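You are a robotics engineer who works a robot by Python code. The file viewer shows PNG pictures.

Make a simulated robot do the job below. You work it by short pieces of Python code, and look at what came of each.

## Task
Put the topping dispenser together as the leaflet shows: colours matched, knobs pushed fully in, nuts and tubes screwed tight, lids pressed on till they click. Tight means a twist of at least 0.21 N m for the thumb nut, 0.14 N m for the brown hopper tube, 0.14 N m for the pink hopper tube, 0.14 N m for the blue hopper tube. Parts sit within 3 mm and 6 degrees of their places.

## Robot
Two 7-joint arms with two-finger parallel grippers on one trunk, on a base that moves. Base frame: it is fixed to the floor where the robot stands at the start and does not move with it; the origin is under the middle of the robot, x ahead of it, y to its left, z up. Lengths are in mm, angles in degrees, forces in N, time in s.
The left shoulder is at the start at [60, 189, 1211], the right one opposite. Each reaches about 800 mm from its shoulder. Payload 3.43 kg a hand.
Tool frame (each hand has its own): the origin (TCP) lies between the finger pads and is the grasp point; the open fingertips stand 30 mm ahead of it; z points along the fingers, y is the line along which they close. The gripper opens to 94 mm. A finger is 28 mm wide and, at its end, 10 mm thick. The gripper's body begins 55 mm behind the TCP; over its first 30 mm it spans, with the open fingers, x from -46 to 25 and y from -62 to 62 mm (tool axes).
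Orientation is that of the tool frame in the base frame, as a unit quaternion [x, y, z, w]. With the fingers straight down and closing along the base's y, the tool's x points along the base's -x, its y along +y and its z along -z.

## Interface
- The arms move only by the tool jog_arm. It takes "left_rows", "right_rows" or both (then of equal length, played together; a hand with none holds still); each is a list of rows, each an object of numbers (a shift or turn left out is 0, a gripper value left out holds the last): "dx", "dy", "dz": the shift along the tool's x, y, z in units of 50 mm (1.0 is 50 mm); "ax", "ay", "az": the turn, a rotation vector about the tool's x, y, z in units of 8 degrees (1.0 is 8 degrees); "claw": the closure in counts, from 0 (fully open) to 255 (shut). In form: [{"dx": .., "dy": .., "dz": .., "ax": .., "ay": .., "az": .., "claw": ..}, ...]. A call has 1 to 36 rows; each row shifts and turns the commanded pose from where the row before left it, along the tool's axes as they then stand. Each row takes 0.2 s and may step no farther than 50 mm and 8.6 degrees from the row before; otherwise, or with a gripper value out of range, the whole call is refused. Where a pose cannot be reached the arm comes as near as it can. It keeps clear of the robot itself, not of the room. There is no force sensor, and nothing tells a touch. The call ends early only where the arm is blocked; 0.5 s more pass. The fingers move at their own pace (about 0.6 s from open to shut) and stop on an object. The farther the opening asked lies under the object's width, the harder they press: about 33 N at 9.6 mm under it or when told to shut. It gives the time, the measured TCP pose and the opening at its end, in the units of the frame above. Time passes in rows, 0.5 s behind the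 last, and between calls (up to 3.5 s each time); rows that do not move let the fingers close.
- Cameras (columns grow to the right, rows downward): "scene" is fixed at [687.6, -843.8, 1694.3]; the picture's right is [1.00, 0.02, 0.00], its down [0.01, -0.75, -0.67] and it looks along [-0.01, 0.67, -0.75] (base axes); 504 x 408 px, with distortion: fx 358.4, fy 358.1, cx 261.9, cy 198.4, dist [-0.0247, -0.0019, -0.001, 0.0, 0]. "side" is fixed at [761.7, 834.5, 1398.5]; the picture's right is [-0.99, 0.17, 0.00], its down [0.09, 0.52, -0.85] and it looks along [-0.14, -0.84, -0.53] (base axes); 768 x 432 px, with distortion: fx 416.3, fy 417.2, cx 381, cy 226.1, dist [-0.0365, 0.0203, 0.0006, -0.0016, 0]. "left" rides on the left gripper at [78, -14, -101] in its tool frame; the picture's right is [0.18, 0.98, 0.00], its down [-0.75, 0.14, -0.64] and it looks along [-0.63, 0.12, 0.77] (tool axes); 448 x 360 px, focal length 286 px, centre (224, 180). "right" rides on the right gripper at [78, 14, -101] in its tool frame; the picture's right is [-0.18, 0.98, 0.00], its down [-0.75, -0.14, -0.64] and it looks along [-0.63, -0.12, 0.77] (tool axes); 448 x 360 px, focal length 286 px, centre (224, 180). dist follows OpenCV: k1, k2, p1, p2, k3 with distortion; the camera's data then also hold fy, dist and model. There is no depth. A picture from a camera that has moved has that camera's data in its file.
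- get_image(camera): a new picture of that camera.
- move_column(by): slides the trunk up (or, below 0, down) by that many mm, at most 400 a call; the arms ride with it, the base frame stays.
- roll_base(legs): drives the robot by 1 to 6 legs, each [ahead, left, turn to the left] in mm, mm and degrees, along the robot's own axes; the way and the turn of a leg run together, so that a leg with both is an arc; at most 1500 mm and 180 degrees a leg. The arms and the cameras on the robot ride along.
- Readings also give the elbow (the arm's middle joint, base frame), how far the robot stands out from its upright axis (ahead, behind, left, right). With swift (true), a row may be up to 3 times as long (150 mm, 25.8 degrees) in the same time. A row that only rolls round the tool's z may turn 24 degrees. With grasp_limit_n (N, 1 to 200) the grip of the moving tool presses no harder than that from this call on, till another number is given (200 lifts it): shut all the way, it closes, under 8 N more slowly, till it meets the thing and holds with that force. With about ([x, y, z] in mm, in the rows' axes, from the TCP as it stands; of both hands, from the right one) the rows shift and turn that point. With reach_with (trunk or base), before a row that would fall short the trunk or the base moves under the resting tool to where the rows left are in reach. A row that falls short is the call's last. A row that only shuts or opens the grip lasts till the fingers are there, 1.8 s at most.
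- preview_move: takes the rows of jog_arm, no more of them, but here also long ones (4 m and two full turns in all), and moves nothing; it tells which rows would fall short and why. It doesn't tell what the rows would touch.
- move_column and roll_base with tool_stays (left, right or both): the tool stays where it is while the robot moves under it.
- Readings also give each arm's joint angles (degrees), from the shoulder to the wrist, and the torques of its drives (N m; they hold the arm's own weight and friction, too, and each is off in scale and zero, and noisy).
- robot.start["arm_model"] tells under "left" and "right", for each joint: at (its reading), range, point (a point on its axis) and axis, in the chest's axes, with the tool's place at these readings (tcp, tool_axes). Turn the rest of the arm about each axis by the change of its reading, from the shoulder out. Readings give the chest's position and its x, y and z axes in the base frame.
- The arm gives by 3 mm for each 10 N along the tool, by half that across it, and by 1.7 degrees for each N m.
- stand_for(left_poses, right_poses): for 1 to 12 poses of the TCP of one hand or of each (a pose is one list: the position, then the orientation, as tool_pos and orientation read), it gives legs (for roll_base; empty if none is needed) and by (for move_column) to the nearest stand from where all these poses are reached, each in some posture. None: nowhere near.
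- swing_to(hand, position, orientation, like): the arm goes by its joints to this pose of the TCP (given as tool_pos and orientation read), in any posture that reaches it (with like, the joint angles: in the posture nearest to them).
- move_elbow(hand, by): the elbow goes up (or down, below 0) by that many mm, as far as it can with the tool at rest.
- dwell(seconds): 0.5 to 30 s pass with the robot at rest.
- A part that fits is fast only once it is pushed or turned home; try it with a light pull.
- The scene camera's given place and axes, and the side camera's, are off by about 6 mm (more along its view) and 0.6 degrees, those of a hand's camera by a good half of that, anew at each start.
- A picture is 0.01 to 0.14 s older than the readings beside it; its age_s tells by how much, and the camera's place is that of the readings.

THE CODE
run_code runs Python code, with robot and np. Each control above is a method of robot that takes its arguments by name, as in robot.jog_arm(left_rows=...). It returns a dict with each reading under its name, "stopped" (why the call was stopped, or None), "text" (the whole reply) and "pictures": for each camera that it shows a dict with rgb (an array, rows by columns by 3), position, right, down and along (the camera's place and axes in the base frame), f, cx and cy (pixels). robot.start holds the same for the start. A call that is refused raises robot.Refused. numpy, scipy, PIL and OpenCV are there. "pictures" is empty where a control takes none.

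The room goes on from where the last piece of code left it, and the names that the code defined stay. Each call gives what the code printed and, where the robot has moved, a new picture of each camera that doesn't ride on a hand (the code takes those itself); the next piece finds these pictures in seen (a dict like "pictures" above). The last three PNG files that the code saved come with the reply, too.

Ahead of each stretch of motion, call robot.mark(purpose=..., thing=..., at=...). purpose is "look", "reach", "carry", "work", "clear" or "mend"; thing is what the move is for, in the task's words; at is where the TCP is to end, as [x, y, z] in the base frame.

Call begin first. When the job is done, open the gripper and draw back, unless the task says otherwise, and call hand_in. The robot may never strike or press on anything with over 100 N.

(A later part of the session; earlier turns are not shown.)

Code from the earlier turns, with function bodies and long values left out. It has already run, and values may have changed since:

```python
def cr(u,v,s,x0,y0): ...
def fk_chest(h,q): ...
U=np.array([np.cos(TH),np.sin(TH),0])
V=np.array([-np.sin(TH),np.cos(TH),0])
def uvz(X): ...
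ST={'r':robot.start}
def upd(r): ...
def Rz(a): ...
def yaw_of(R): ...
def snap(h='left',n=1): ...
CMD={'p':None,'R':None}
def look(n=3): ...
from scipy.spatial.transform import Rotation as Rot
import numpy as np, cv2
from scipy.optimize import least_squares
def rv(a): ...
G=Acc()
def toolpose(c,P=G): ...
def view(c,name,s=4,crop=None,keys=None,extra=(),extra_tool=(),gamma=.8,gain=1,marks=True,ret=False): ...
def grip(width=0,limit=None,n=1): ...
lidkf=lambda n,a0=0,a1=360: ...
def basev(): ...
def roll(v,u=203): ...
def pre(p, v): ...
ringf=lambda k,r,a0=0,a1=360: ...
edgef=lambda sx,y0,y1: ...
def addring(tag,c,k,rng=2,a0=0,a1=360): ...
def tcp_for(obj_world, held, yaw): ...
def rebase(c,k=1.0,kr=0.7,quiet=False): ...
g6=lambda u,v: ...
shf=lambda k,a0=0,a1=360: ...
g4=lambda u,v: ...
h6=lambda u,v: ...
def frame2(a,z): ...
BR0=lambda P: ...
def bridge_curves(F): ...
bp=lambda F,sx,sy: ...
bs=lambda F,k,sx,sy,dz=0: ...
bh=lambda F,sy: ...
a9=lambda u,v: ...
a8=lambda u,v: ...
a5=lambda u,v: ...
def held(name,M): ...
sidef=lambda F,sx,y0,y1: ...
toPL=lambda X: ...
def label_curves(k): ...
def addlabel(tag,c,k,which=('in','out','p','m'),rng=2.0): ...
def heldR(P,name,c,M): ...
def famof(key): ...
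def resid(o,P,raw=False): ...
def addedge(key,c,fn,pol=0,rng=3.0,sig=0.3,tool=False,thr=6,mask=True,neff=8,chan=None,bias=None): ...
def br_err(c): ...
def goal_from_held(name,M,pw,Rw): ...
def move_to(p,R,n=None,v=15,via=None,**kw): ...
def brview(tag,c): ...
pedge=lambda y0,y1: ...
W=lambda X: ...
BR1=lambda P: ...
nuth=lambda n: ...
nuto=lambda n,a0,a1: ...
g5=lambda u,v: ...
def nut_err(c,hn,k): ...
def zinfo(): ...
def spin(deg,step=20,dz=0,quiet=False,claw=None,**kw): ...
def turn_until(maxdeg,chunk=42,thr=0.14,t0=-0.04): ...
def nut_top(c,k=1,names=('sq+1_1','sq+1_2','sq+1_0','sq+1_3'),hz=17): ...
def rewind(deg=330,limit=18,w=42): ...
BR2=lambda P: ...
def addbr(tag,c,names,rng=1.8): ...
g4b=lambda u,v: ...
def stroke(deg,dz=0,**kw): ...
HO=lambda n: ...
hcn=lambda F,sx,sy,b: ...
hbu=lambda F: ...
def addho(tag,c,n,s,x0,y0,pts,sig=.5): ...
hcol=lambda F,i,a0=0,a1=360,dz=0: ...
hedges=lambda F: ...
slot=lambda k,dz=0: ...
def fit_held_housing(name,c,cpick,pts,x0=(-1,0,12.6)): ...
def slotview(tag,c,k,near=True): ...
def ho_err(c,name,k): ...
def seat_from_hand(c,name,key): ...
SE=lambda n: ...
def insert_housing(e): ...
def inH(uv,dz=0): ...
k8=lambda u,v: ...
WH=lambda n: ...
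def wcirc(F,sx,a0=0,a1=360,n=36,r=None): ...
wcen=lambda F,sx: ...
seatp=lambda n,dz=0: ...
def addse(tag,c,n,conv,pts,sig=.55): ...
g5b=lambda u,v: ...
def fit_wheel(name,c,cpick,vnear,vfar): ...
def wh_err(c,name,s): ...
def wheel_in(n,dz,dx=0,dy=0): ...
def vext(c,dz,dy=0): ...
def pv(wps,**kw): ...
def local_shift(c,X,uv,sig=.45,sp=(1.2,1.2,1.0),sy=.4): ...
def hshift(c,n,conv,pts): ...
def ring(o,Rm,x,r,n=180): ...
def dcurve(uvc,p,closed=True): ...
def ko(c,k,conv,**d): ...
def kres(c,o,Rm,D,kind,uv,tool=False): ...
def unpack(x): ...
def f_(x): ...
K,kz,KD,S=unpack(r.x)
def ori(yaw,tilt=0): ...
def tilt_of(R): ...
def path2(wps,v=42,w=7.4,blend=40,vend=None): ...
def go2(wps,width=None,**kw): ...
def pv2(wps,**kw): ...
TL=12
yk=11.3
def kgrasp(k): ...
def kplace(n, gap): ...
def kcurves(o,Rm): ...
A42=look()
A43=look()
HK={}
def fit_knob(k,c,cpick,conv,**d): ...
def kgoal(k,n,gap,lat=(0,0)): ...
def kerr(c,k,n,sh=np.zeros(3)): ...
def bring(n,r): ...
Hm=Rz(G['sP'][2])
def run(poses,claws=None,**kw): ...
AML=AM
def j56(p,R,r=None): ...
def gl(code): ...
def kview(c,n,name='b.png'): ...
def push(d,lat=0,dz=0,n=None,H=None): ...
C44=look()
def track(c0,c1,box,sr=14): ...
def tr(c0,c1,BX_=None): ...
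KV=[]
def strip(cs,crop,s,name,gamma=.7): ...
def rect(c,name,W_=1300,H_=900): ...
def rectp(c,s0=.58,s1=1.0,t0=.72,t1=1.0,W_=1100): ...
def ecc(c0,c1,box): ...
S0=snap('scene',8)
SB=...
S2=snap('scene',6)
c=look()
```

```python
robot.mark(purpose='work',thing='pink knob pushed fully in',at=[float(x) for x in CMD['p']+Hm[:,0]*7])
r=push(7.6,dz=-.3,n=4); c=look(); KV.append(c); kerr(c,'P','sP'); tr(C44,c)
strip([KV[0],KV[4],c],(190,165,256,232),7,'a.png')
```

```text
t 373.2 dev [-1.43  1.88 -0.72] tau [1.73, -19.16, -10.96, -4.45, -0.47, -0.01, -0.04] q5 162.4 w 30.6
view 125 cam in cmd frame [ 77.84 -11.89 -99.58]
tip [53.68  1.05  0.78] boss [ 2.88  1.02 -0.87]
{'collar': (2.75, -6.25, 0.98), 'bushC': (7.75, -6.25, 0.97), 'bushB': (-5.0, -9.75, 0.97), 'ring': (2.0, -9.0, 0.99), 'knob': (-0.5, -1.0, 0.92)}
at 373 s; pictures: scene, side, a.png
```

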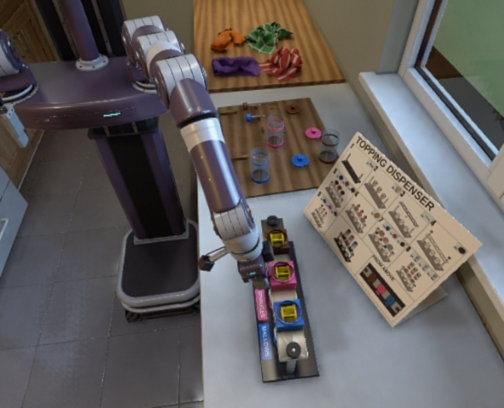

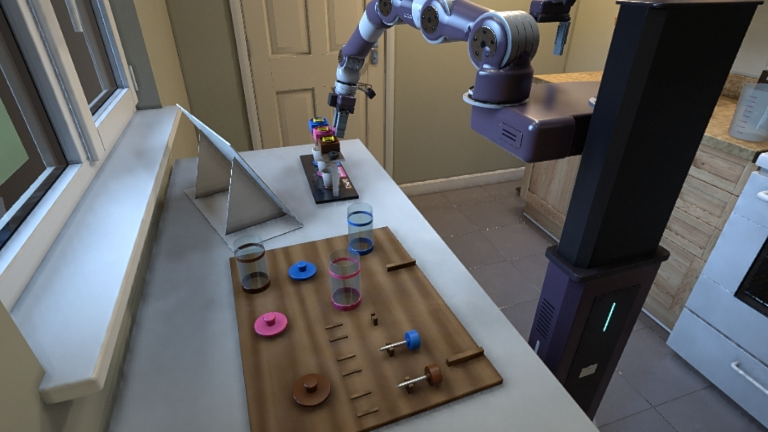

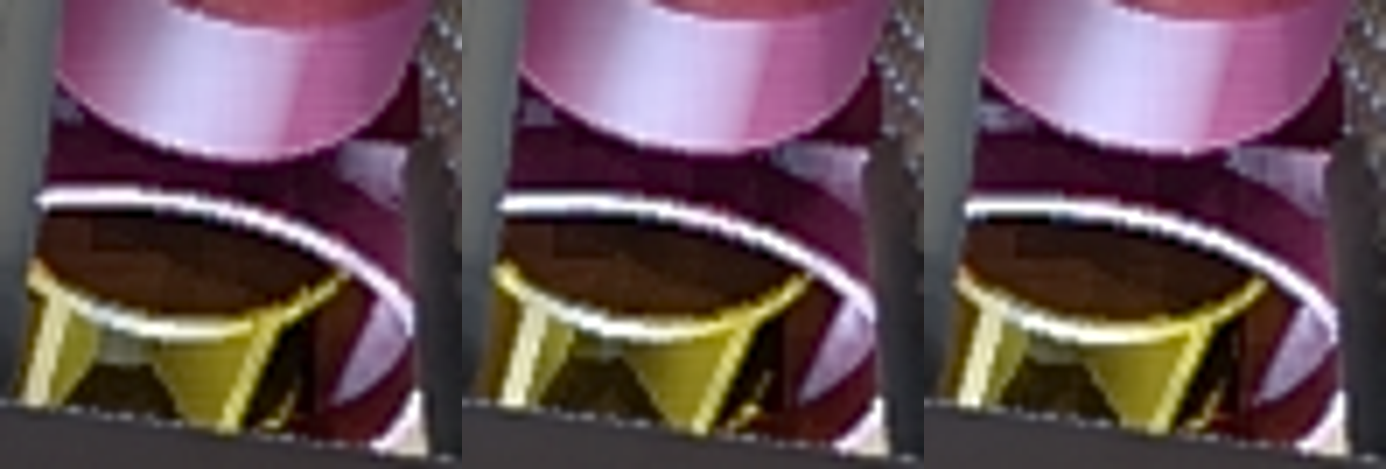

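```python
pt=CMD['p']+Hm@np.array([-22,8,45])
robot.mark(purpose='clear',thing='pink knob',at=[float(x) for x in pt])
grip(50); C47=look(); tr(C44,C47)
move_to(pt,ori(7.91,14),v=20)
C48=look()
def kin(n,gap=0,dz=0): return kcurves(SE(n)(G)(-G['hoD'][0]-gap-KD[3],0,-G['hoBz']+dz),Rz(G[n][2]))
view(C47,'a.png',7,crop=(150,110,290,240),marks=False,extra=hedges(SE('sP'))+kin('sP')[:2])
view(C48,'b.png',7,crop=(150,90,290,230),marks=False,extra=hedges(SE('sP'))+kin('sP')[:2])
S3=snap('scene',12); view(S3,'c.png',12,crop=(245,250,315,310),marks=False)
```

```text
t 373.8 cmd [ 676.58 -442.6   989.69] 7.91 | read-cmd [ 0.12 -0.4  -2.49] fk-cmd [0.33 1.78 0.22] rot [ 0.14 -0.11  0.07] [-0.05 -0.19  0.09] w 50.4
    q [17.3, 79.5, -9.4, 61.0, 162.5, -45.9, -96.6] tau [-0.15, -20.29, -10.69, -4.12, -0.18, 0.0, -0.02] chest [192.6, 67.5, 1291.0]
view 126 cam in cmd frame [ 75.89 -12.47 -99.43]
{'collar': (3.25, -6.75, 0.98), 'bushC': (9.25, -7.0, 0.96), 'bushB': (-6.5, -10.5, 0.96), 'ring': (2.25, -10.0, 0.98), 'knob': (-1.25, -2.0, 0.7)}
t 375.0 cmd [ 653.77 -437.34 1034.69] 7.91 | read-cmd [ 0.43  1.34 -1.49] fk-cmd [ 0.3   1.49 -0.04] rot [ 0.07  0.07 -0.04] [-0.08  0.1  -0.  ] w 50.4
    q [15.1, 70.0, -8.3, 70.6, 161.1, -45.2, -93.3] tau [-0.1, -18.64, -10.77, -4.43, -0.06, -0.11, -0.08] chest [192.3, 67.5, 1291.0]
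view 127 cam in cmd frame [  75.48  -13.76 -100.66]
at 375 s; pictures: scene, side, a.png, b.png, c.png
```

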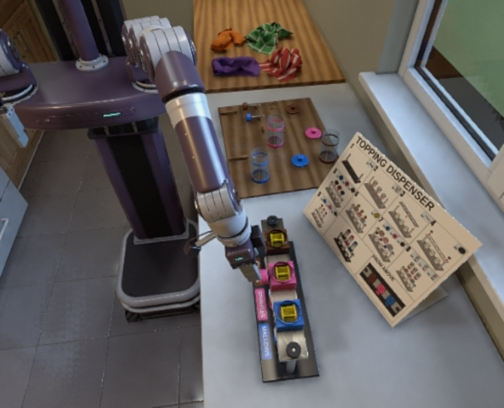

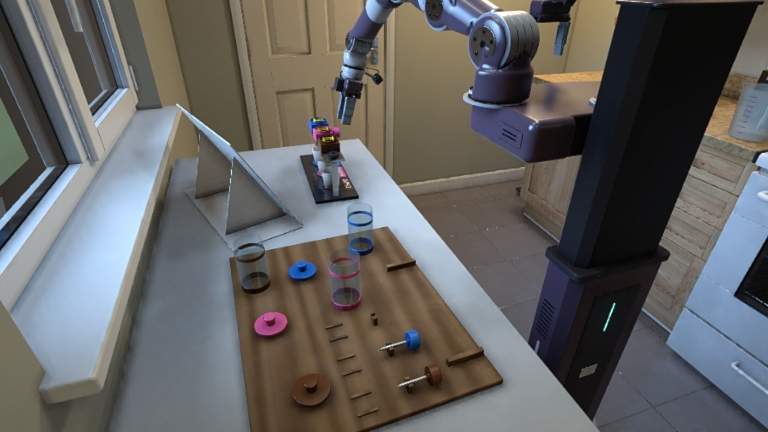

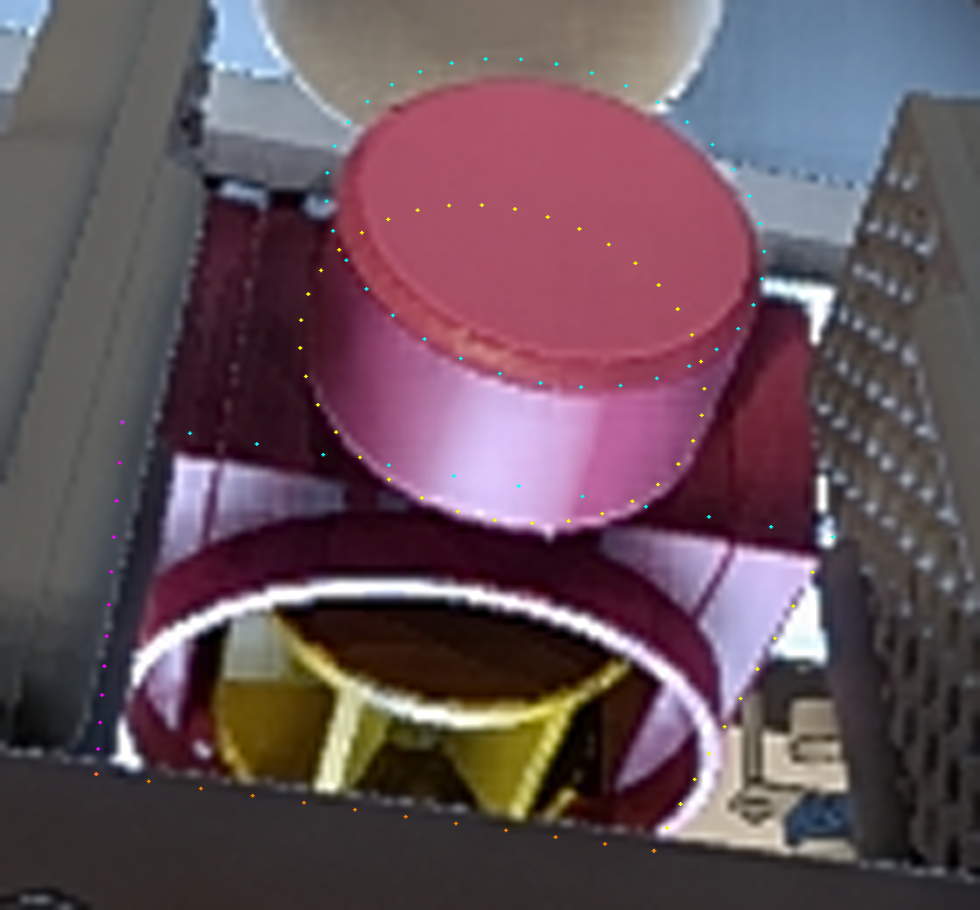

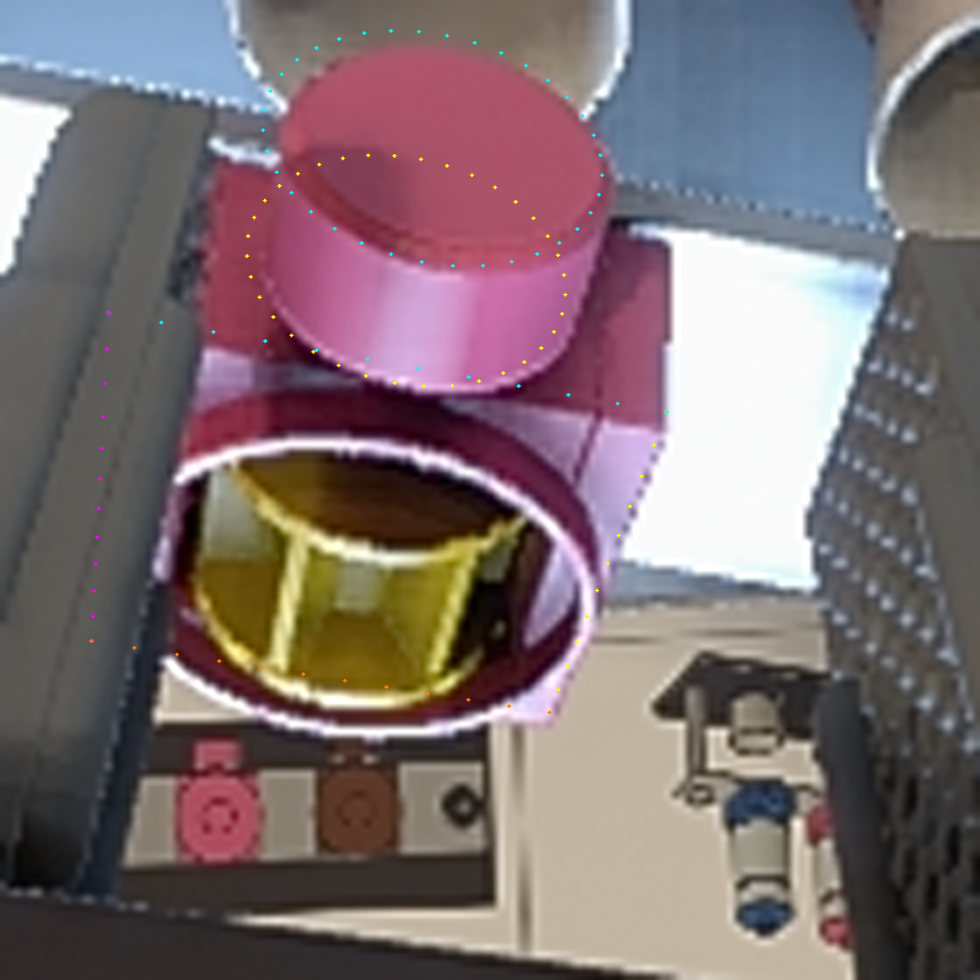

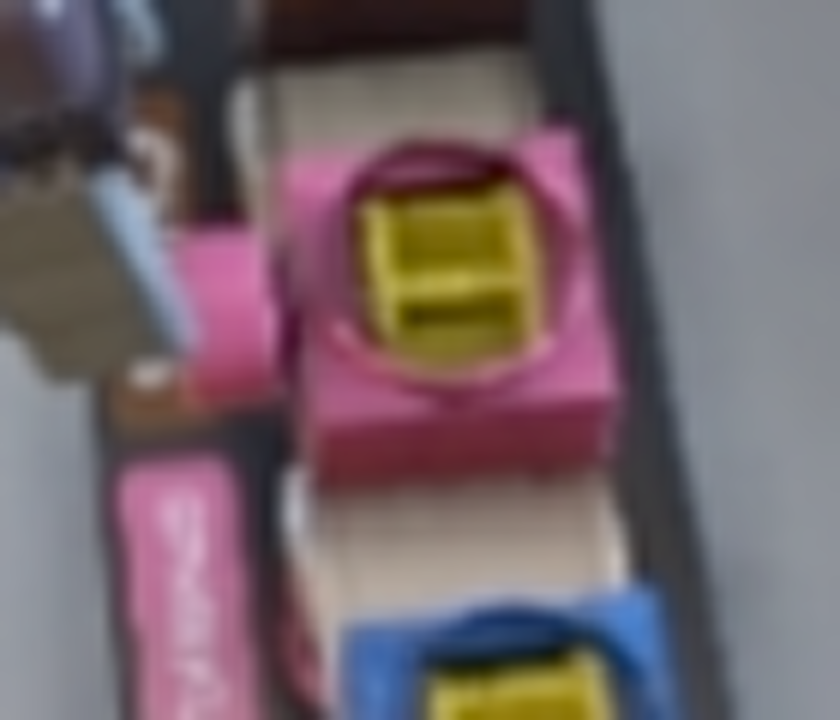

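```python
def pre2(p,v,u):
    b=uvz([*ST['r']['robot x, y, heading'][:2],0]); return np.array(p,float)-(v-b[1])*V-(u-b[0])*U
def fkq(q):
    r_=ST['r']; p,R,pts=fk_chest('left',q); A=np.array(r_['chest axes']).T; C=np.array(r_['chest position']); return C+A@p,A@R
def ik(p,R,q0,j3=28):
    lo=np.array([a for a,b in AML['range']]); hi=np.array([b for a,b in AML['range']])
    def f_(q):
        p_,R_=fkq(q); return np.r_[p_-p,Rot.from_matrix(R_@R.T).as_rotvec(degrees=True)*5,(q[2]-j3)*.02]
    r_=least_squares(f_,np.clip(q0,lo+.1,hi-.1),bounds=(lo,hi)); return r_.x,np.abs(r_.fun[:6]).max()
gC=kgrasp('C'); UB=130
pS=pre2(gC+[0,0,150],150,UB); print(gC,pS)
qS,er=ik(pS,ori(yk,TL),[120,40,28,90,20,20,-50]); print(qS,er)
qn=np.array(ST['r']['left_joint angles'])
for t in np.linspace(0,1,11):
    p_,R_=fkq(qn+(qS-qn)*t); print(round(t,1),p_.round(),'z',R_[:,2].round(2),'tip z',(p_+30*R_[:,2])[2].round(),'cam',(p_+R_@[80,-16,-104]).round())
print('grasp',ik(pre2(gC,150,UB),ori(yk,TL),qS))
for n,v_ in(('sC',30),('sB',-160)):
    for gap in(63,0): print(n,gap,ik(pre2(kplace(n,gap),v_,UB),ori(7,TL),[20,50,28,70,-15,40,80]))
print('graspB',ik(pre2(kgrasp('B'),70,UB),ori(yk,TL),qS))
```

```text
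[593.07 411.56 866.78] [ 680.03  315.48 1016.78]
[127.68  34.93  28.    98.65  39.23  11.09 -73.68] 3.410605131648481e-13
0.0 [ 654. -436. 1035.] z [ 0.24  0.03 -0.97] tip z 1006.0 cam [ 555. -466. 1116.]
0.1 [ 762. -368. 1040.] z [ 0.36  0.07 -0.93] tip z 1012.0 cam [ 654. -404. 1108.]
0.2 [ 846. -283. 1047.] z [ 0.44  0.11 -0.89] tip z 1020.0 cam [ 734. -325. 1102.]
0.3 [ 906. -189. 1052.] z [ 0.5   0.15 -0.85] tip z 1026.0 cam [ 791. -235. 1098.]
0.4 [ 939.  -90. 1054.] z [ 0.52  0.18 -0.83] tip z 1029.0 cam [ 824. -138. 1096.]
0.5 [ 947.    7. 1053.] z [ 0.52  0.21 -0.83] tip z 1028.0 cam [ 831.  -42. 1094.]
0.6 [ 931.   98. 1049.] z [ 0.49  0.21 -0.84] tip z 1023.0 cam [ 816.   49. 1093.]
0.7 [ 892.  178. 1041.] z [ 0.44  0.2  -0.87] tip z 1015.0 cam [ 780.  130. 1092.]
0.8 [ 834.  243. 1032.] z [ 0.37  0.17 -0.91] tip z 1005.0 cam [ 726.  197. 1094.]
0.9 [ 762.  289. 1024.] z [ 0.29  0.12 -0.95] tip z 995.0 cam [ 660.  248. 1097.]
1.0 [ 680.  315. 1017.] z [ 0.2   0.04 -0.98] tip z 987.0 cam [ 585.  280. 1102.]
grasp (array([ 127.67,   61.95,   28.  ,   83.05,  111.57,    7.52, -146.71]), np.float64(3.410605131648481e-13))
sC 63 (array([ 23.16,  47.5 ,  28.  ,  73.55, -23.8 ,  27.75,  85.46]), np.float64(2.5011104298755527e-12))
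sC 0 (array([ 30.  ,  51.6 ,  28.  ,  63.  , -19.18,  32.35,  73.6 ]), np.float64(2.2737367544323206e-13))
sB 63 (array([ 22.26,  46.99,  28.  ,  74.91, -24.5 ,  27.16,  87.12]), np.float64(2.2737367544323206e-13))
sB 0 (array([ 29.23,  50.84,  28.  ,  64.93, -19.89,  31.42,  75.16]), np.float64(2.2737367544323206e-13))
graspB (array([ 127.36,   62.06,   28.  ,   82.42,  108.29,    7.31, -143.1 ]), np.float64(2.2737367544323206e-13))
at 375 s; pictures: none, as the robot has not moved
```

```python
TL=6
gC=kgrasp('C'); print(gC)
robot.mark(purpose='reach',thing='brown knob',at=[float(x) for x in gC])
print(pv2([([655,-300,1050],8,14),([672,-40,1050],9,14)],blend=80))
go2([([655,-300,1050],8,14),([672,-40,1050],9,14)],blend=80,vend=25)
print(j56(CMD['p'],CMD['R']))
```

```text
[595.2  411.98 867.13]
(12, 'every row is in reach')
t 377.8 cmd [ 672.  -40. 1050.] 9.00 | read-cmd [-0.1  1.7 -3.6] fk-cmd [-1.54  2.09 -1.9 ] rot [-0.3   0.04 -0.03] [-0.3   0.01 -0.11] w 50.4
    q [60.8, 3.7, 53.8, 111.4, 78.6, -6.6, -50.3] tau [-0.43, -8.41, -8.26, -1.73, 0.12, -0.27, -0.09] chest [192.2, 68.6, 1291.0]
j1 60.2 radius 251 wrist z 58 lean out 6.8 lean along 12.3
at 378 s; pictures: scene, side
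```

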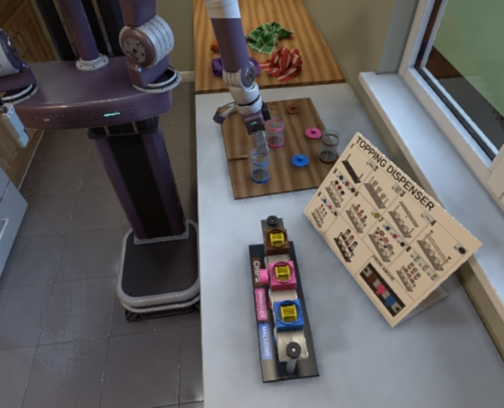

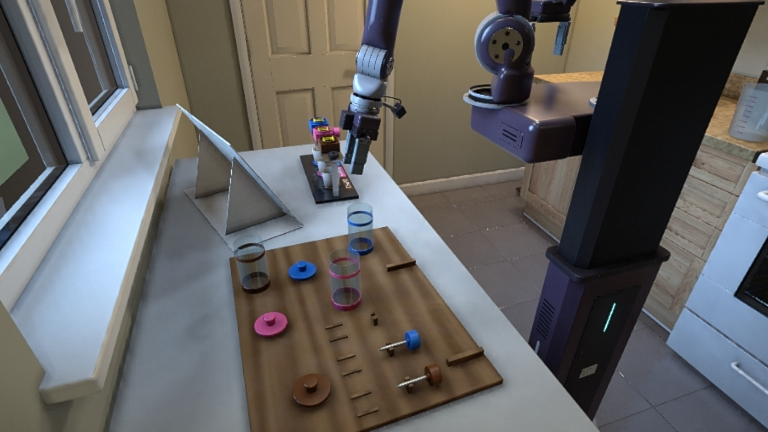

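```python
pS=pre2(gC+[0,0,160],140,UB); print(pS)
qS,er=ik(pS,ori(yk,TL),[120,40,28,90,10,20,-50],j3=30); print(qS,er)
qn=np.array(ST['r']['left_joint angles'])
for t in np.linspace(0,1,6):
    p_,R_=fkq(qn+(qS-qn)*t); print(round(t,1),p_.round(),'z',R_[:,2].round(2),'tip z',(p_+30*R_[:,2])[2].round(),'cam',(p_+R_@[80,-16,-104]).round(),round(yaw_of(R_)))
print('grasp',ik(pre2(gC,140,UB),ori(yk,TL),qS))
```

```text
[ 680.58  325.78 1027.13]
[126.73  33.8   30.    91.42   9.98  20.09 -43.87] 2.2737367544323206e-13
0.0 [ 670.  -38. 1048.] z [ 0.24  0.03 -0.97] tip z 1019.0 cam [ 571.  -69. 1130.] 9
0.2 [ 715.    5. 1048.] z [ 0.25 -0.01 -0.97] tip z 1018.0 cam [ 616.  -22. 1130.] 10
0.4 [ 745.   69. 1045.] z [ 0.25 -0.03 -0.97] tip z 1016.0 cam [ 645.   43. 1128.] 10
0.6 [ 751.  148. 1041.] z [ 0.22 -0.03 -0.97] tip z 1012.0 cam [ 653.  122. 1126.] 10
0.8 [ 731.  236. 1035.] z [ 0.18 -0.01 -0.98] tip z 1005.0 cam [ 638.  207. 1124.] 10
1.0 [ 681.  326. 1027.] z [ 0.1   0.02 -0.99] tip z 997.0 cam [ 595.  292. 1122.] 11
grasp (array([126.73,  62.6 ,  28.  ,  77.06,  24.91,   8.12, -59.18]), np.float64(9.094947017729282e-13))
at 378 s; pictures: none, as the robot has not moved
```

```python
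RS=ori(yk,TL)
r=upd(robot.swing_to(hand='left',position=[float(x) for x in pS],orientation=[float(x) for x in Rot.from_matrix(RS).as_quat()],like=[float(x) for x in qS]))
print(r['text'][:260],r.get('stopped'))
CMD['p']=pS.copy(); CMD['R']=RS; CMD['yaw']=yk
assert r['left_joint angles'][5]>5 and abs(r['left_joint angles'][4])<40
roll(140,UB)
go2([(gC+[0,0,50],yk,TL)],v=35,vend=10)
A50=look()
view(A50,'a.png',4,crop=(100,30,340,270),marks=False,extra=kcurves(np.r_[K['C'][:2],kz],Rz(K['C'][2])))
```

```text
time: 380.6
left_tool_pos: [680.3, 326.9, 1027.1]
left_orientation: [-0.099, 0.994, 0.004, 0.052]
left_gripper_width: 50.4
left_joint angles: [126.8, 35.1, 26.0, 94.4, 10.4, 19.9, -44.3]
left_joint torques: [-0.15, -14.47, -9.0, -2.83, 0.08, -0.1, -0.03]
left_ None
t 382.5 rolled [-98.6, -70.7, 0.0] base uv [128.6  133.95] -80.8 cmd [ 594.91  410.74 1027.13] 11.40 zread 1026.5 1027.8749884037263 w 50.4
t 384.1 cmd [595.2  411.98 917.13] 11.30 | read-cmd [-0.   -0.38 -1.83] fk-cmd [0.48 2.08 0.5 ] rot [-0.14 -0.    0.07] [-0.19 -0.1   0.12] w 50.4
    q [126.9, 51.2, 31.5, 81.8, 18.8, 11.1, -53.0] tau [-0.31, -16.22, -8.52, -2.02, 0.16, -0.18, -0.08] chest [107.6, 156.7, 1288.0]
view 129 cam in cmd frame [  76.36  -13.61 -100.5 ]
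at 384 s; pictures: scene, side, a.png
```

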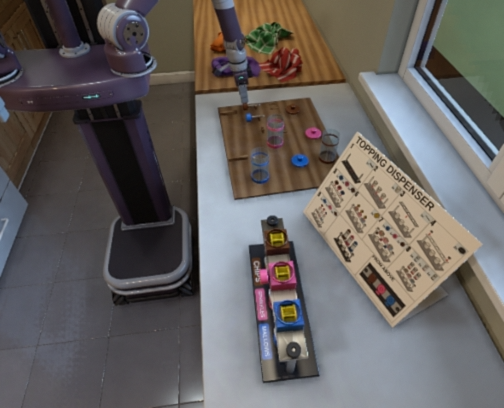

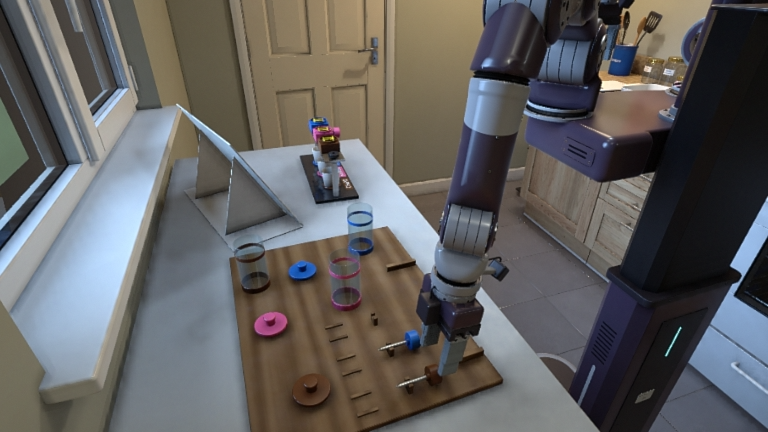

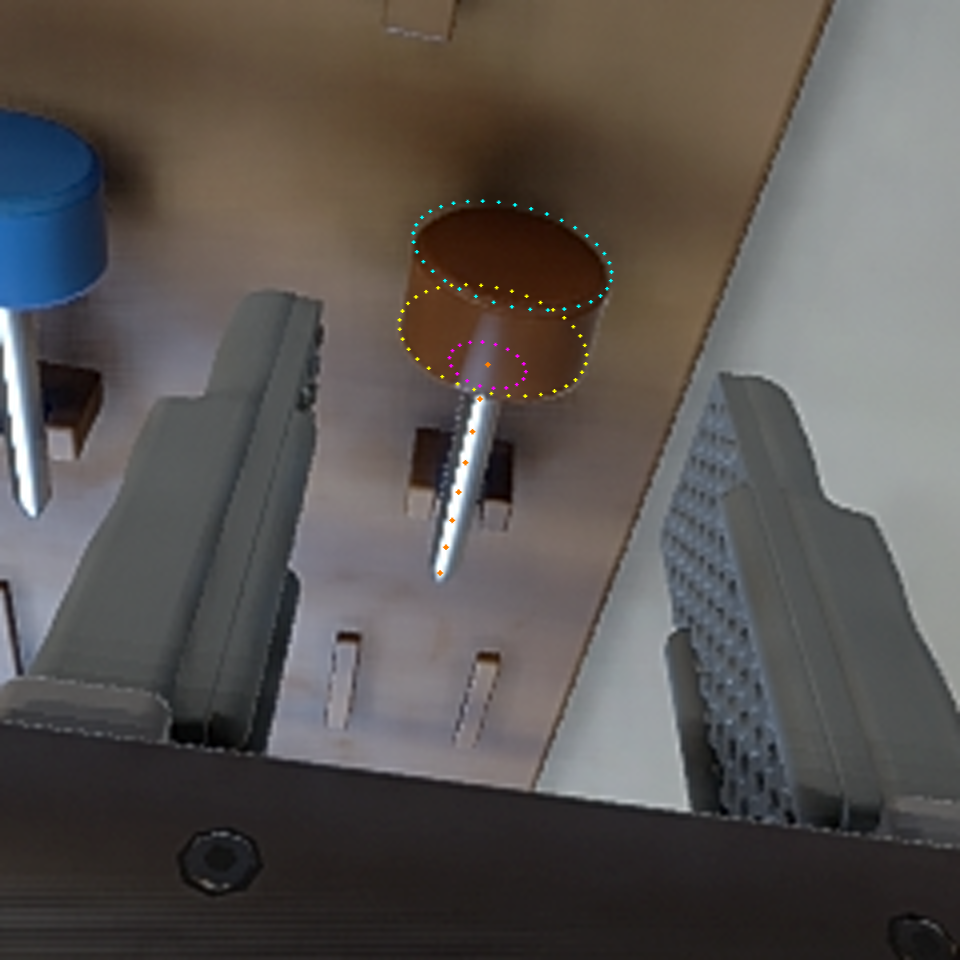

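```python
rebase(A50,.6,.5)
go2([(gC,yk,TL)],v=20,vend=5)
A51=look(); tp,tR=toolpose(A51); dk=tR.T@(np.r_[K['C'][:2],kz]-tp); print(tp-gC,dk)
assert abs(dk[1])<2.2
grip(0,28)
A52=look()
robot.mark(purpose='carry',thing='brown knob to the brown housing',at=[float(x) for x in kplace('sC',60)])
go2([(CMD['p']+[0,0,60],yk,TL)],v=25,vend=20)
A53=look()
view(A52,'a.png',7,crop=(160,100,290,240),marks=False,extra=kcurves(np.r_[K['C'][:2],kz],Rz(K['C'][2])),gamma=.6)
view(A53,'b.png',7,crop=(160,100,290,240),marks=False,gamma=.6)
```

```text
rebase [ 0.76  0.43 -0.88] [-0.14 -0.04  0.07]
t 385.5 cmd [595.2  411.98 867.13] 11.30 | read-cmd [-1.9  -0.58  0.37] fk-cmd [-0.15  1.22  1.82] rot [-0.14 -0.    0.07] [-0.24 -0.04  0.07] w 50.4
    q [126.9, 59.1, 33.4, 73.9, 22.3, 9.4, -56.6] tau [0.48, -16.32, -8.07, -2.21, 0.14, -0.17, -0.07] chest [107.7, 156.6, 1288.0]
view 130 cam in cmd frame [  76.93  -14.47 -102.58]
[-0.36 -0.27  1.05] [-13.23   0.24  23.44]
t 386.7 cmd [595.2  411.98 867.13] 11.30 | read-cmd [-1.8  -0.28  0.27] fk-cmd [-0.5   1.51  1.43] rot [0.07 0.13 0.19] [0.04 0.09 0.13] w 30.7
    q [126.8, 59.3, 33.0, 74.3, 21.3, 9.0, -55.5] tau [-0.12, -15.56, -8.48, -2.08, 0.13, -0.11, -0.11] chest [107.6, 156.7, 1287.9]
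view 131 cam in cmd frame [  76.59  -14.55 -102.04]
t 387.9 cmd [595.2  411.98 927.13] 11.30 | read-cmd [ 0.3  -1.78  0.77] fk-cmd [0.54 0.87 1.67] rot [ 0.09  0.13 -0.03] [0.03 0.17 0.07] w 30.7
    q [126.6, 49.4, 31.0, 83.6, 16.2, 11.5, -50.2] tau [-0.32, -15.11, -8.97, -2.53, 0.09, -0.16, -0.05] chest [107.5, 156.5, 1287.9]
view 132 cam in cmd frame [  75.84  -14.88 -102.96]
at 388 s; pictures: scene, side, a.png, b.png
```

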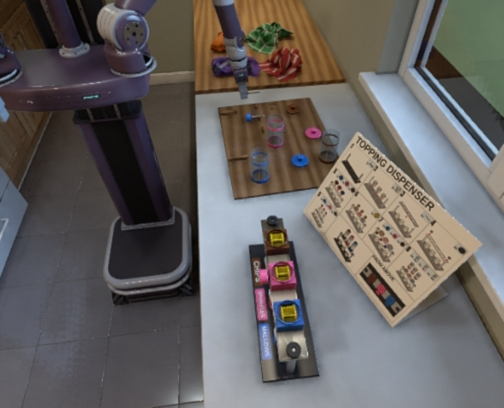

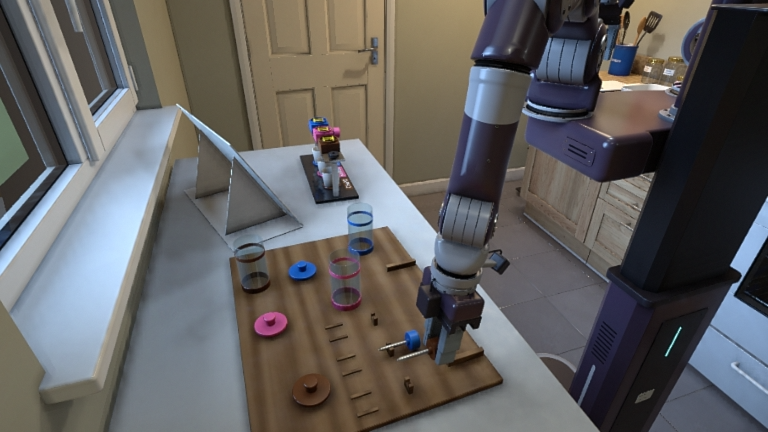

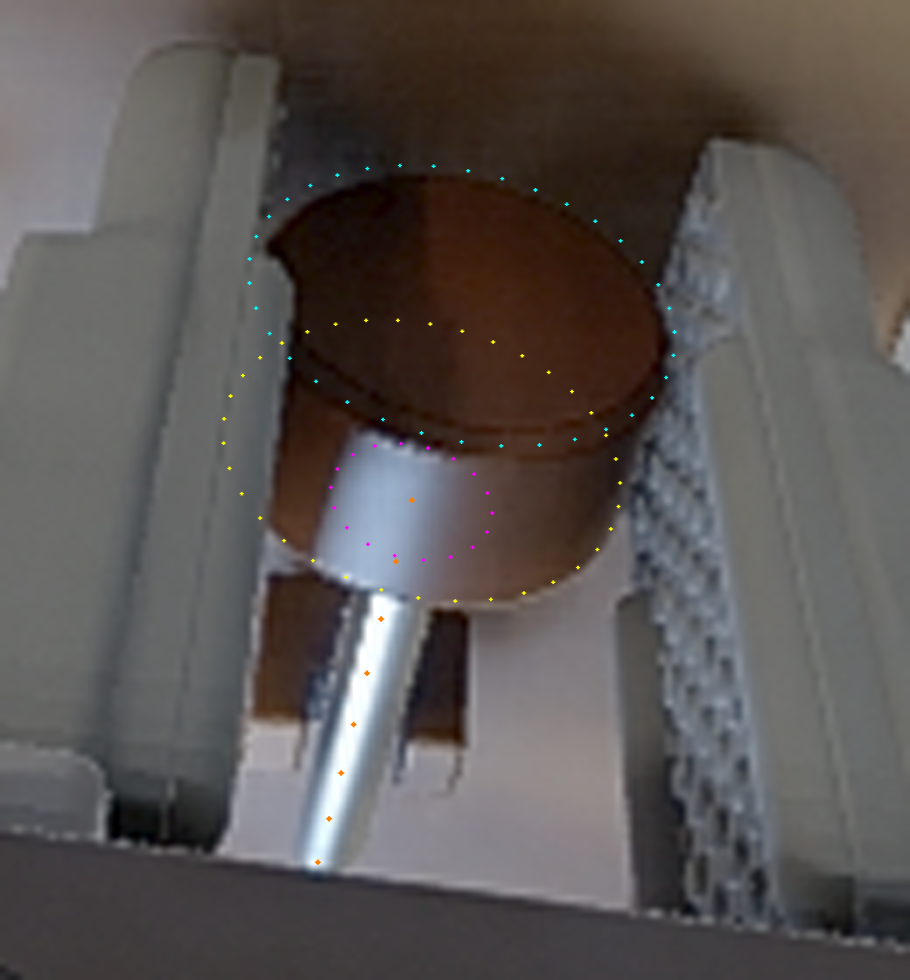

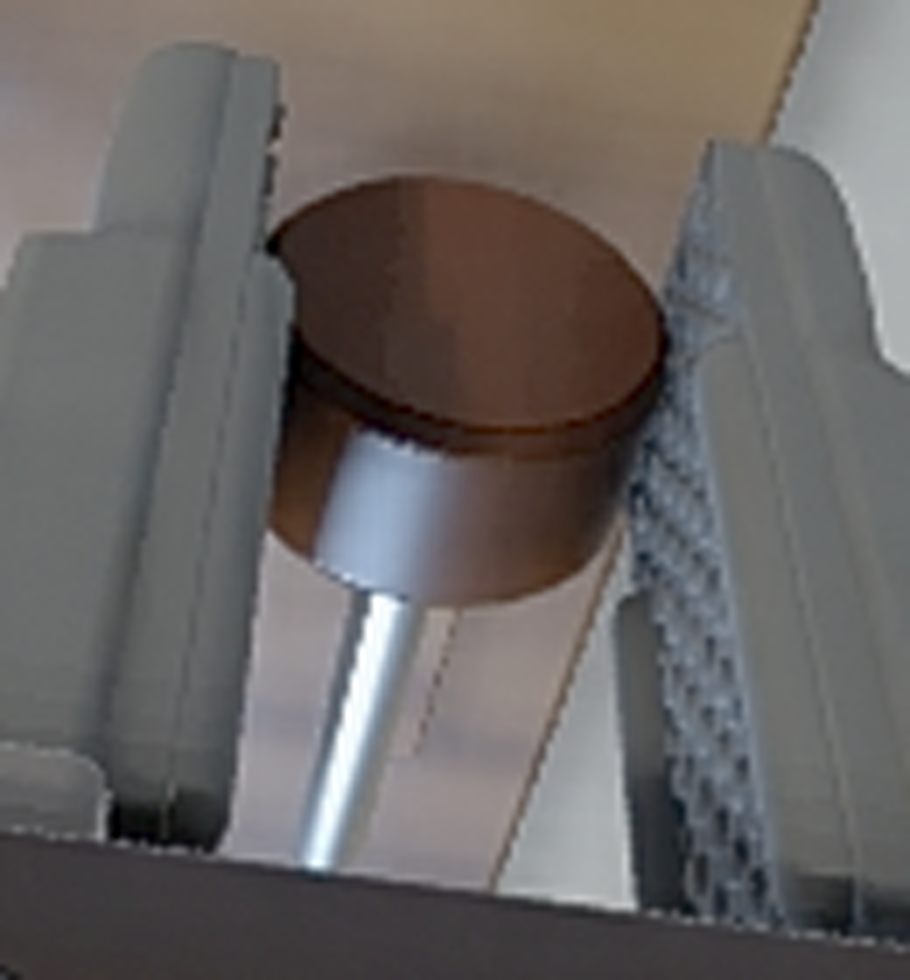

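```python
r=fit_knob('C',A53,A52,lambda u,v:cr(u,v,7,160,100),o=[(430,174),(540,200),(330,202),(630,268),(668,345),(500,460),(410,447),(335,408),(610,443)],i=[(460,607),(550,585),(350,585),(285,540),(605,530)],s=[(347,600),(303,830),(418,612),(360,830)])
pg,Rg=kgoal('C','sC',63); yg,tg=yaw_of(Rg),tilt_of(Rg); print(pg,yg,tg)
q_=pre2(pg+[0,0,35],10,UB); print(q_)
go2([([620,400,1020],yk,TL),([705,170,1035],10,TL),([690,-60,1035],9,TL),(q_,yg,tg)],blend=90,vend=15)
roll(10,UB)
go2([(pg,yg,tg)],v=15,vend=6)
C50=look(); kerr(C50,'C','sC')
view(C50,'a.png',3,marks=False,extra=hedges(SE('sC'))+[bring('sC',8)]+hedges(SE('sP')))
view(C50,'b.png',8,crop=(150,160,270,250),marks=False,extra=hedges(SE('sC'))+[bring('sC',8)],gamma=.6)
```

```text
held [-14.88   0.01  24.33  -0.11   0.68] prior [-13.17   0.    23.09] rms 1.3343546534610051
[ 601.82 -356.28  991.67] 7.153976228723613 6.683942864005728
[ 580.93 -234.21 1026.67]
t 392.9 cmd [ 580.93 -234.21 1026.67] 7.15 | read-cmd [-1.63 -0.29  1.23] fk-cmd [-2.51 -0.6   2.31] rot [-0.06 -0.1  -0.03] [-0.07 -0.03  0.09] w 30.7
    q [25.8, 41.7, 23.7, 81.4, -11.7, 30.5, 72.2] tau [0.18, -16.48, -9.83, -3.28, 0.0, -0.11, -0.05] chest [106.0, 152.0, 1286.7]
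t 394.6 rolled [123.8, 1.2, -0.1] base uv [125.92  14.77] -80.8 cmd [ 598.33 -357.36 1026.67] 7.18 zread 1028.0 1028.4744300638863 w 30.7
t 396.1 cmd [ 601.82 -356.28  991.67] 7.15 | read-cmd [0.38 2.58 0.63] fk-cmd [-0.7   4.2   1.87] rot [ 0.04  0.14 -0.03] [ 0.09  0.05 -0.04] w 30.7
    q [26.2, 46.7, 24.9, 78.4, -12.9, 27.5, 73.1] tau [-0.22, -16.55, -9.84, -3.16, -0.08, -0.17, 0.0] chest [126.4, 33.7, 1287.9]
view 133 cam in cmd frame [  76.01  -12.13 -102.37]
tip [-11.22   2.53   1.08] boss [-62.05   2.56   1.11]
at 396 s; pictures: scene, side, a.png, b.png
```

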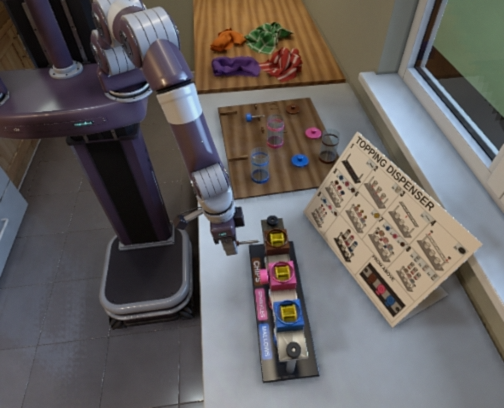

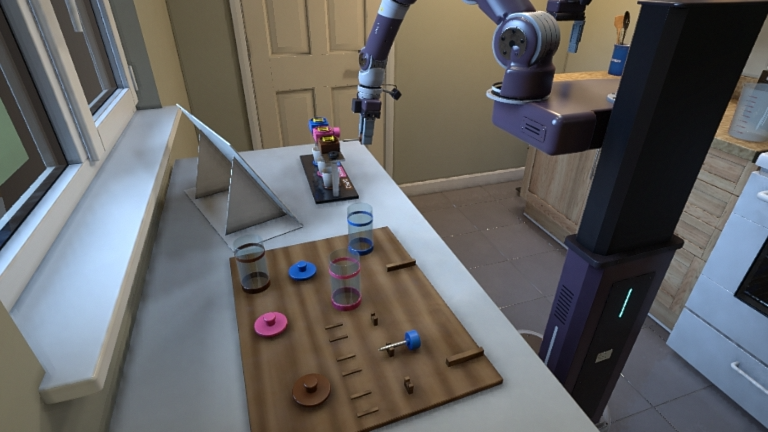

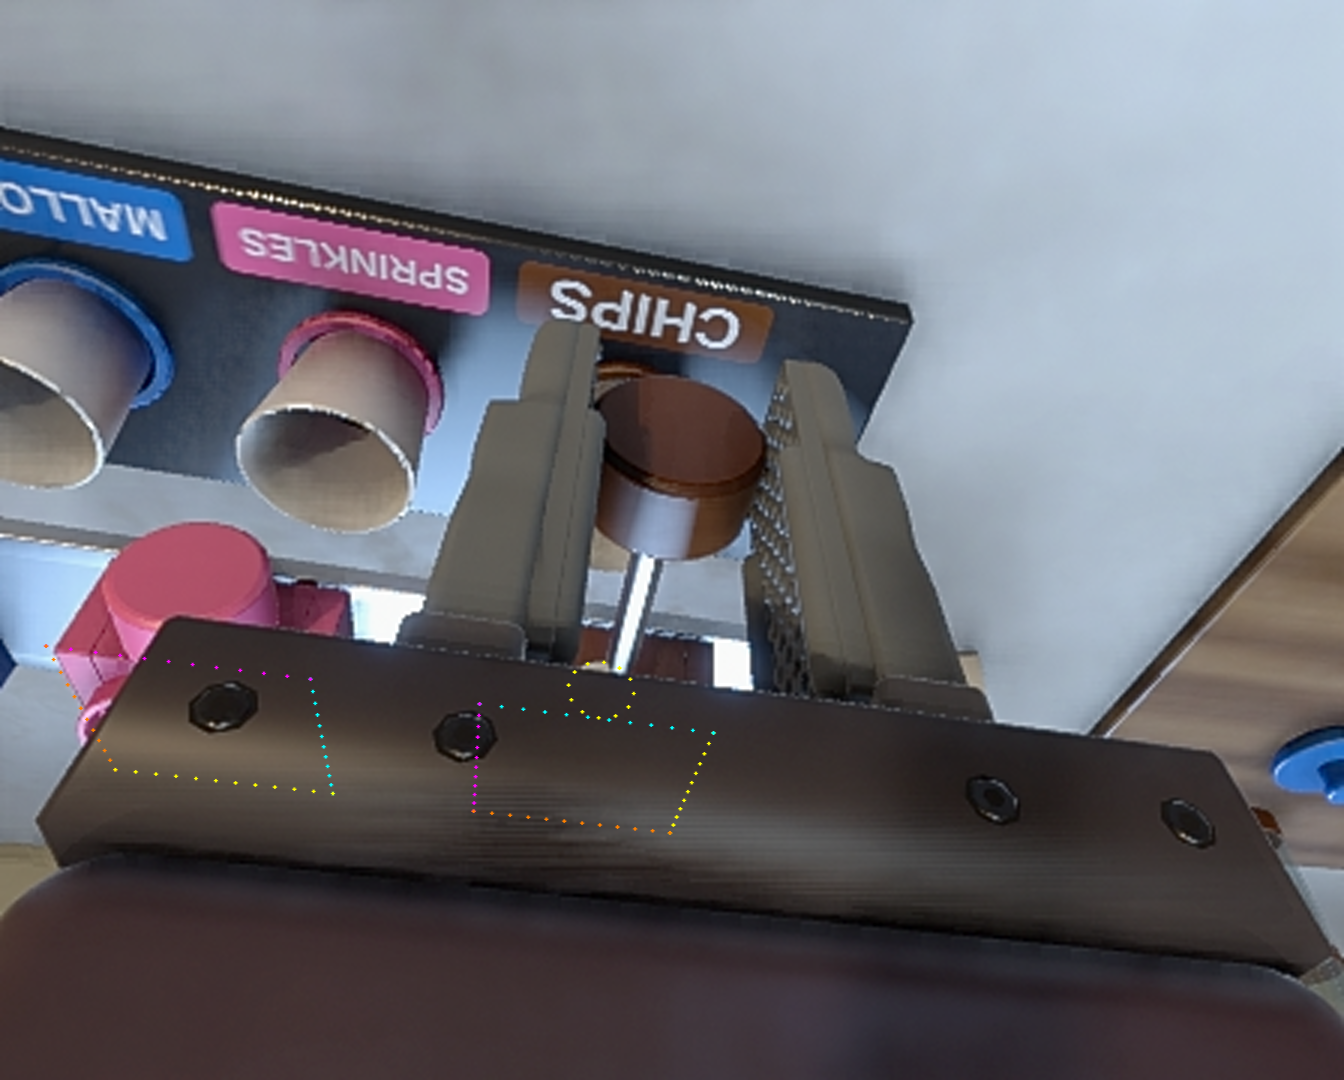

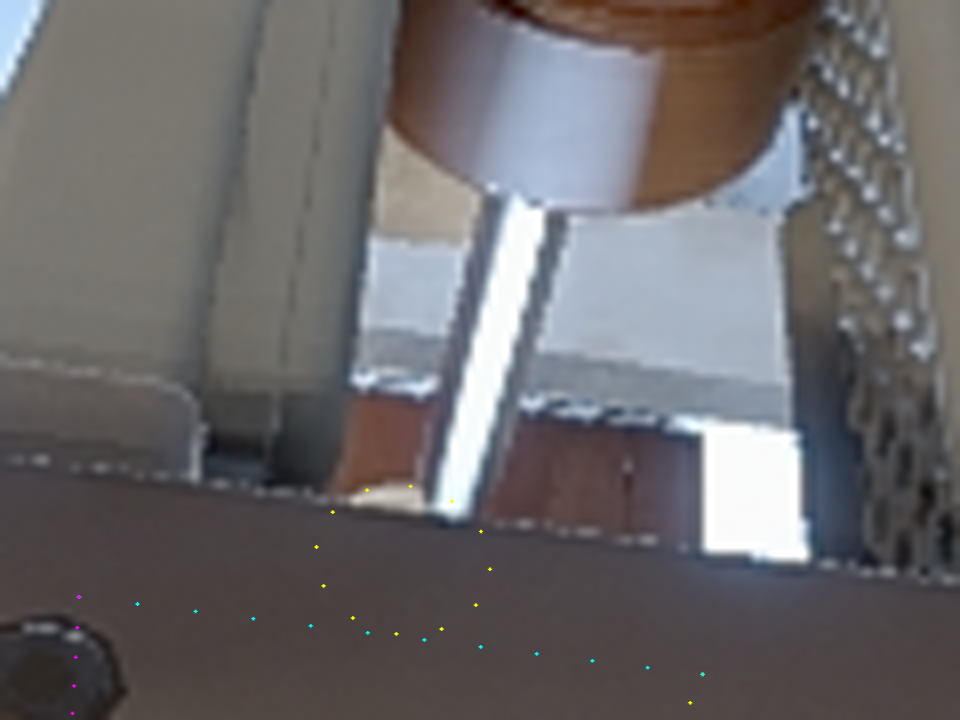

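```python
KPTS={}
KPTS['P']=(A43,A42,12,dict(o=[(470,476),(560,468),(400,458),(330,415),(630,435),(440,158),(560,195),(340,182),(645,270),(672,340)],i=[(450,613),(540,590),(350,585),(290,545),(600,535)],t=[(313,820)],s=[(342,595),(293,775),(418,615),(358,790)]))
KPTS['C']=(A53,A52,6,dict(o=[(430,174),(540,200),(330,202),(630,268),(668,345),(500,460),(410,447),(335,408),(610,443)],i=[(460,607),(550,585),(350,585),(285,540),(605,530)],s=[(347,600),(303,830),(418,612),(360,830)]))
def fit_knob2(k):
    c,cpick,tl,d=KPTS[k]; tp,tR=toolpose(cpick); o0=tR.T@(np.r_[K[k][:2],kz]-tp); o0[1]=0; M0=ori(0,tl).T
    def un(x): return x[:3],M0@Rz(x[3])@rv([0,x[4],0])
    def f_(x):
        o,Rm=un(x); r=[]; D=KD.copy(); D[0]=x[5]; D[1]=x[6]; D[5]=x[7]; D[4]=x[8]
        for kind,pts in d.items():
            for p in pts: r+=[q/(.7 if kind=='t' else .5) for q in kres(c,o,Rm,D,kind,np.array(cr(*p,7,160,100),float),tool=True)]
        return np.r_[r,(x[:3]-o0)/[.8,.4,.7],x[3]/1.,x[4]/.4,(x[5:9]-KD[[0,1,5,4]])/[1,.7,.4,.7]]
    r=least_squares(f_,np.r_[o0,0,0,KD[[0,1,5,4]]]); print(k,'held',r.x,'prior',o0,'rms',np.sqrt((r.fun**2).mean())); return un(r.x)
fit_knob2('P'); HK['C']=fit_knob2('C'); tip,boss=kerr(C50,'C','sC')
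```

```text
P held [-13.34  -0.15  23.57  -0.92  -0.02  15.65  15.83   3.34  57.15] prior [-13.28   0.    23.92] rms 0.7494432430243406
C held [-13.63  -0.1   22.98  -0.19   0.52  15.7   15.15   2.93  56.33] prior [-13.17   0.    23.09] rms 0.9850338452547514
tip [-12.62   2.34   2.44] boss [-63.45   2.45   2.33]
at 396 s; pictures: none, as the robot has not moved
```

```python
Hm=Rz(G['sC'][2])
robot.mark(purpose='work',thing='brown knob pushed into the brown housing',at=[float(x) for x in kgoal('C','sC',0)[0]])
p0=CMD['p'].copy()
move_to(p0+Hm@np.array([13,-2.1,-2.0]),CMD['R'],v=6,via=[p0+Hm@np.array([6,-2.1,-2.0])])
C51=look(); kerr(C51,'C','sC')
view(C51,'b.png',10,crop=(165,175,255,240),marks=False,extra=hedges(SE('sC'))+[bring('sC',8),bring('sC',4.1)],gamma=.6)
```

```text
t 397.2 cmd [ 614.98 -356.77  989.67] 7.15 | read-cmd [0.12 2.57 1.83] fk-cmd [-1.04  4.25  2.46] rot [ 0.05 -0.09 -0.03] [ 0.06  0.04 -0.01] w 30.7
    q [27.5, 48.3, 23.9, 76.6, -12.3, 28.5, 71.2] tau [0.01, -17.17, -9.65, -3.09, -0.06, -0.16, -0.03] chest [126.5, 33.7, 1288.0]
view 134 cam in cmd frame [  75.14  -10.75 -101.87]
tip [0.66 0.87 1.03] boss [-50.17   0.95   0.85]
at 397 s; pictures: scene, side, b.png
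```

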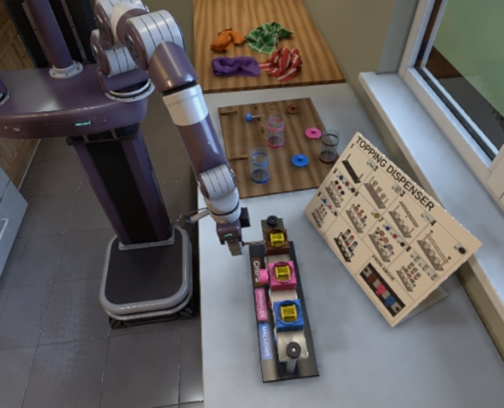

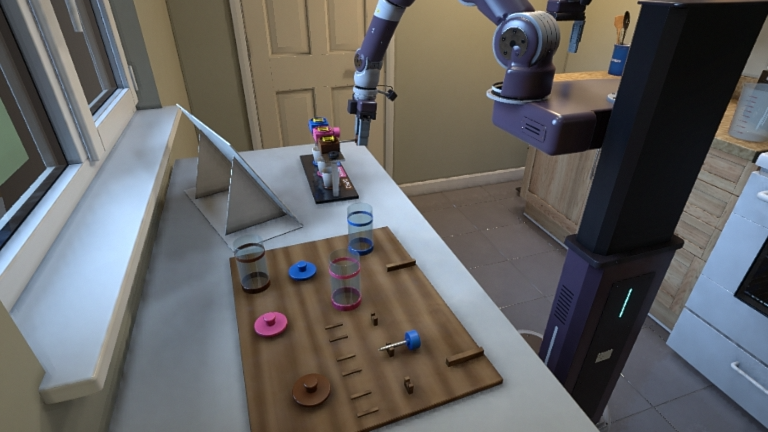

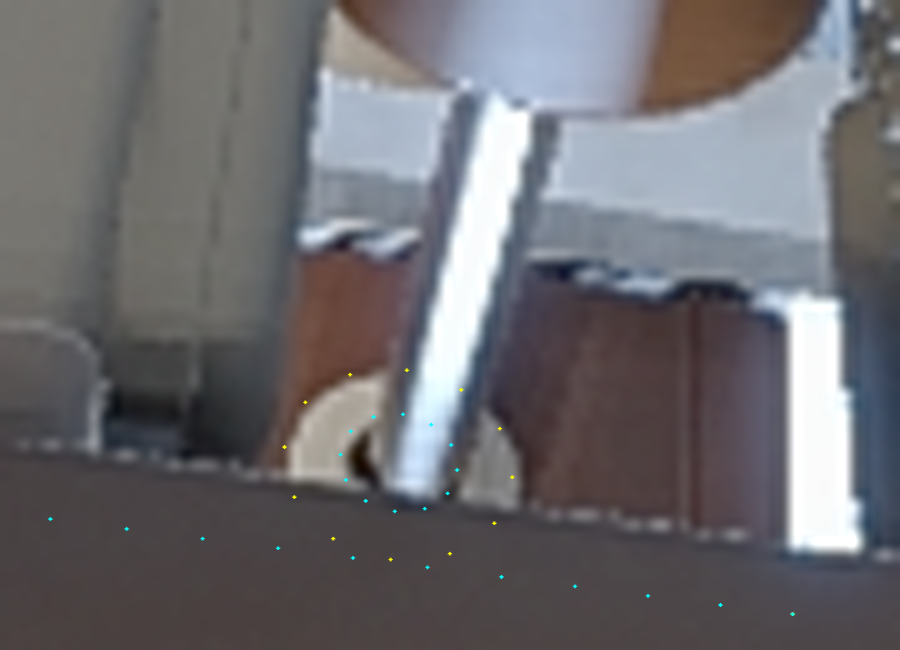

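```python
p0=CMD['p'].copy()
r=move_to(p0+Hm@np.array([22,-.4,-.6]),CMD['R'],v=7,via=[p0+Hm@np.array([2,-.4,-.6])])
C52=look(); kerr(C52,'C','sC'); kview(C52,'sC','a.png')
assert abs(r['left_joint torques'][0])<.9
r=push(25,n=6); C53=look(); kerr(C53,'C','sC'); kview(C53,'sC')
```

```text
t 398.5 cmd [ 636.86 -354.47  989.07] 7.15 | read-cmd [-0.66  1.37  1.43] fk-cmd [-0.22  3.56  3.2 ] rot [ 0.16  0.03 -0.02] [-0.04  0.05 -0.06] w 30.7
    q [29.9, 50.5, 22.3, 73.8, -11.2, 30.3, 67.6] tau [0.06, -17.86, -10.13, -3.32, -0.12, -0.17, 0.01] chest [126.7, 33.6, 1287.9]
view 135 cam in cmd frame [  75.51  -11.58 -103.82]
tip [22.1  -0.47  0.99] boss [-28.73  -0.38   0.89]
t 400.1 dev [0.98 3.62 3.24] tau [0.0, -18.22, -10.09, -3.42, -0.12, -0.13, 0.01] q5 -10.2 w 30.7
view 136 cam in cmd frame [  75.22  -11.99 -103.39]
tip [48.07  0.34  1.55] boss [-2.76  0.38  1.43]
at 400 s; pictures: scene, side, a.png, b.png
```

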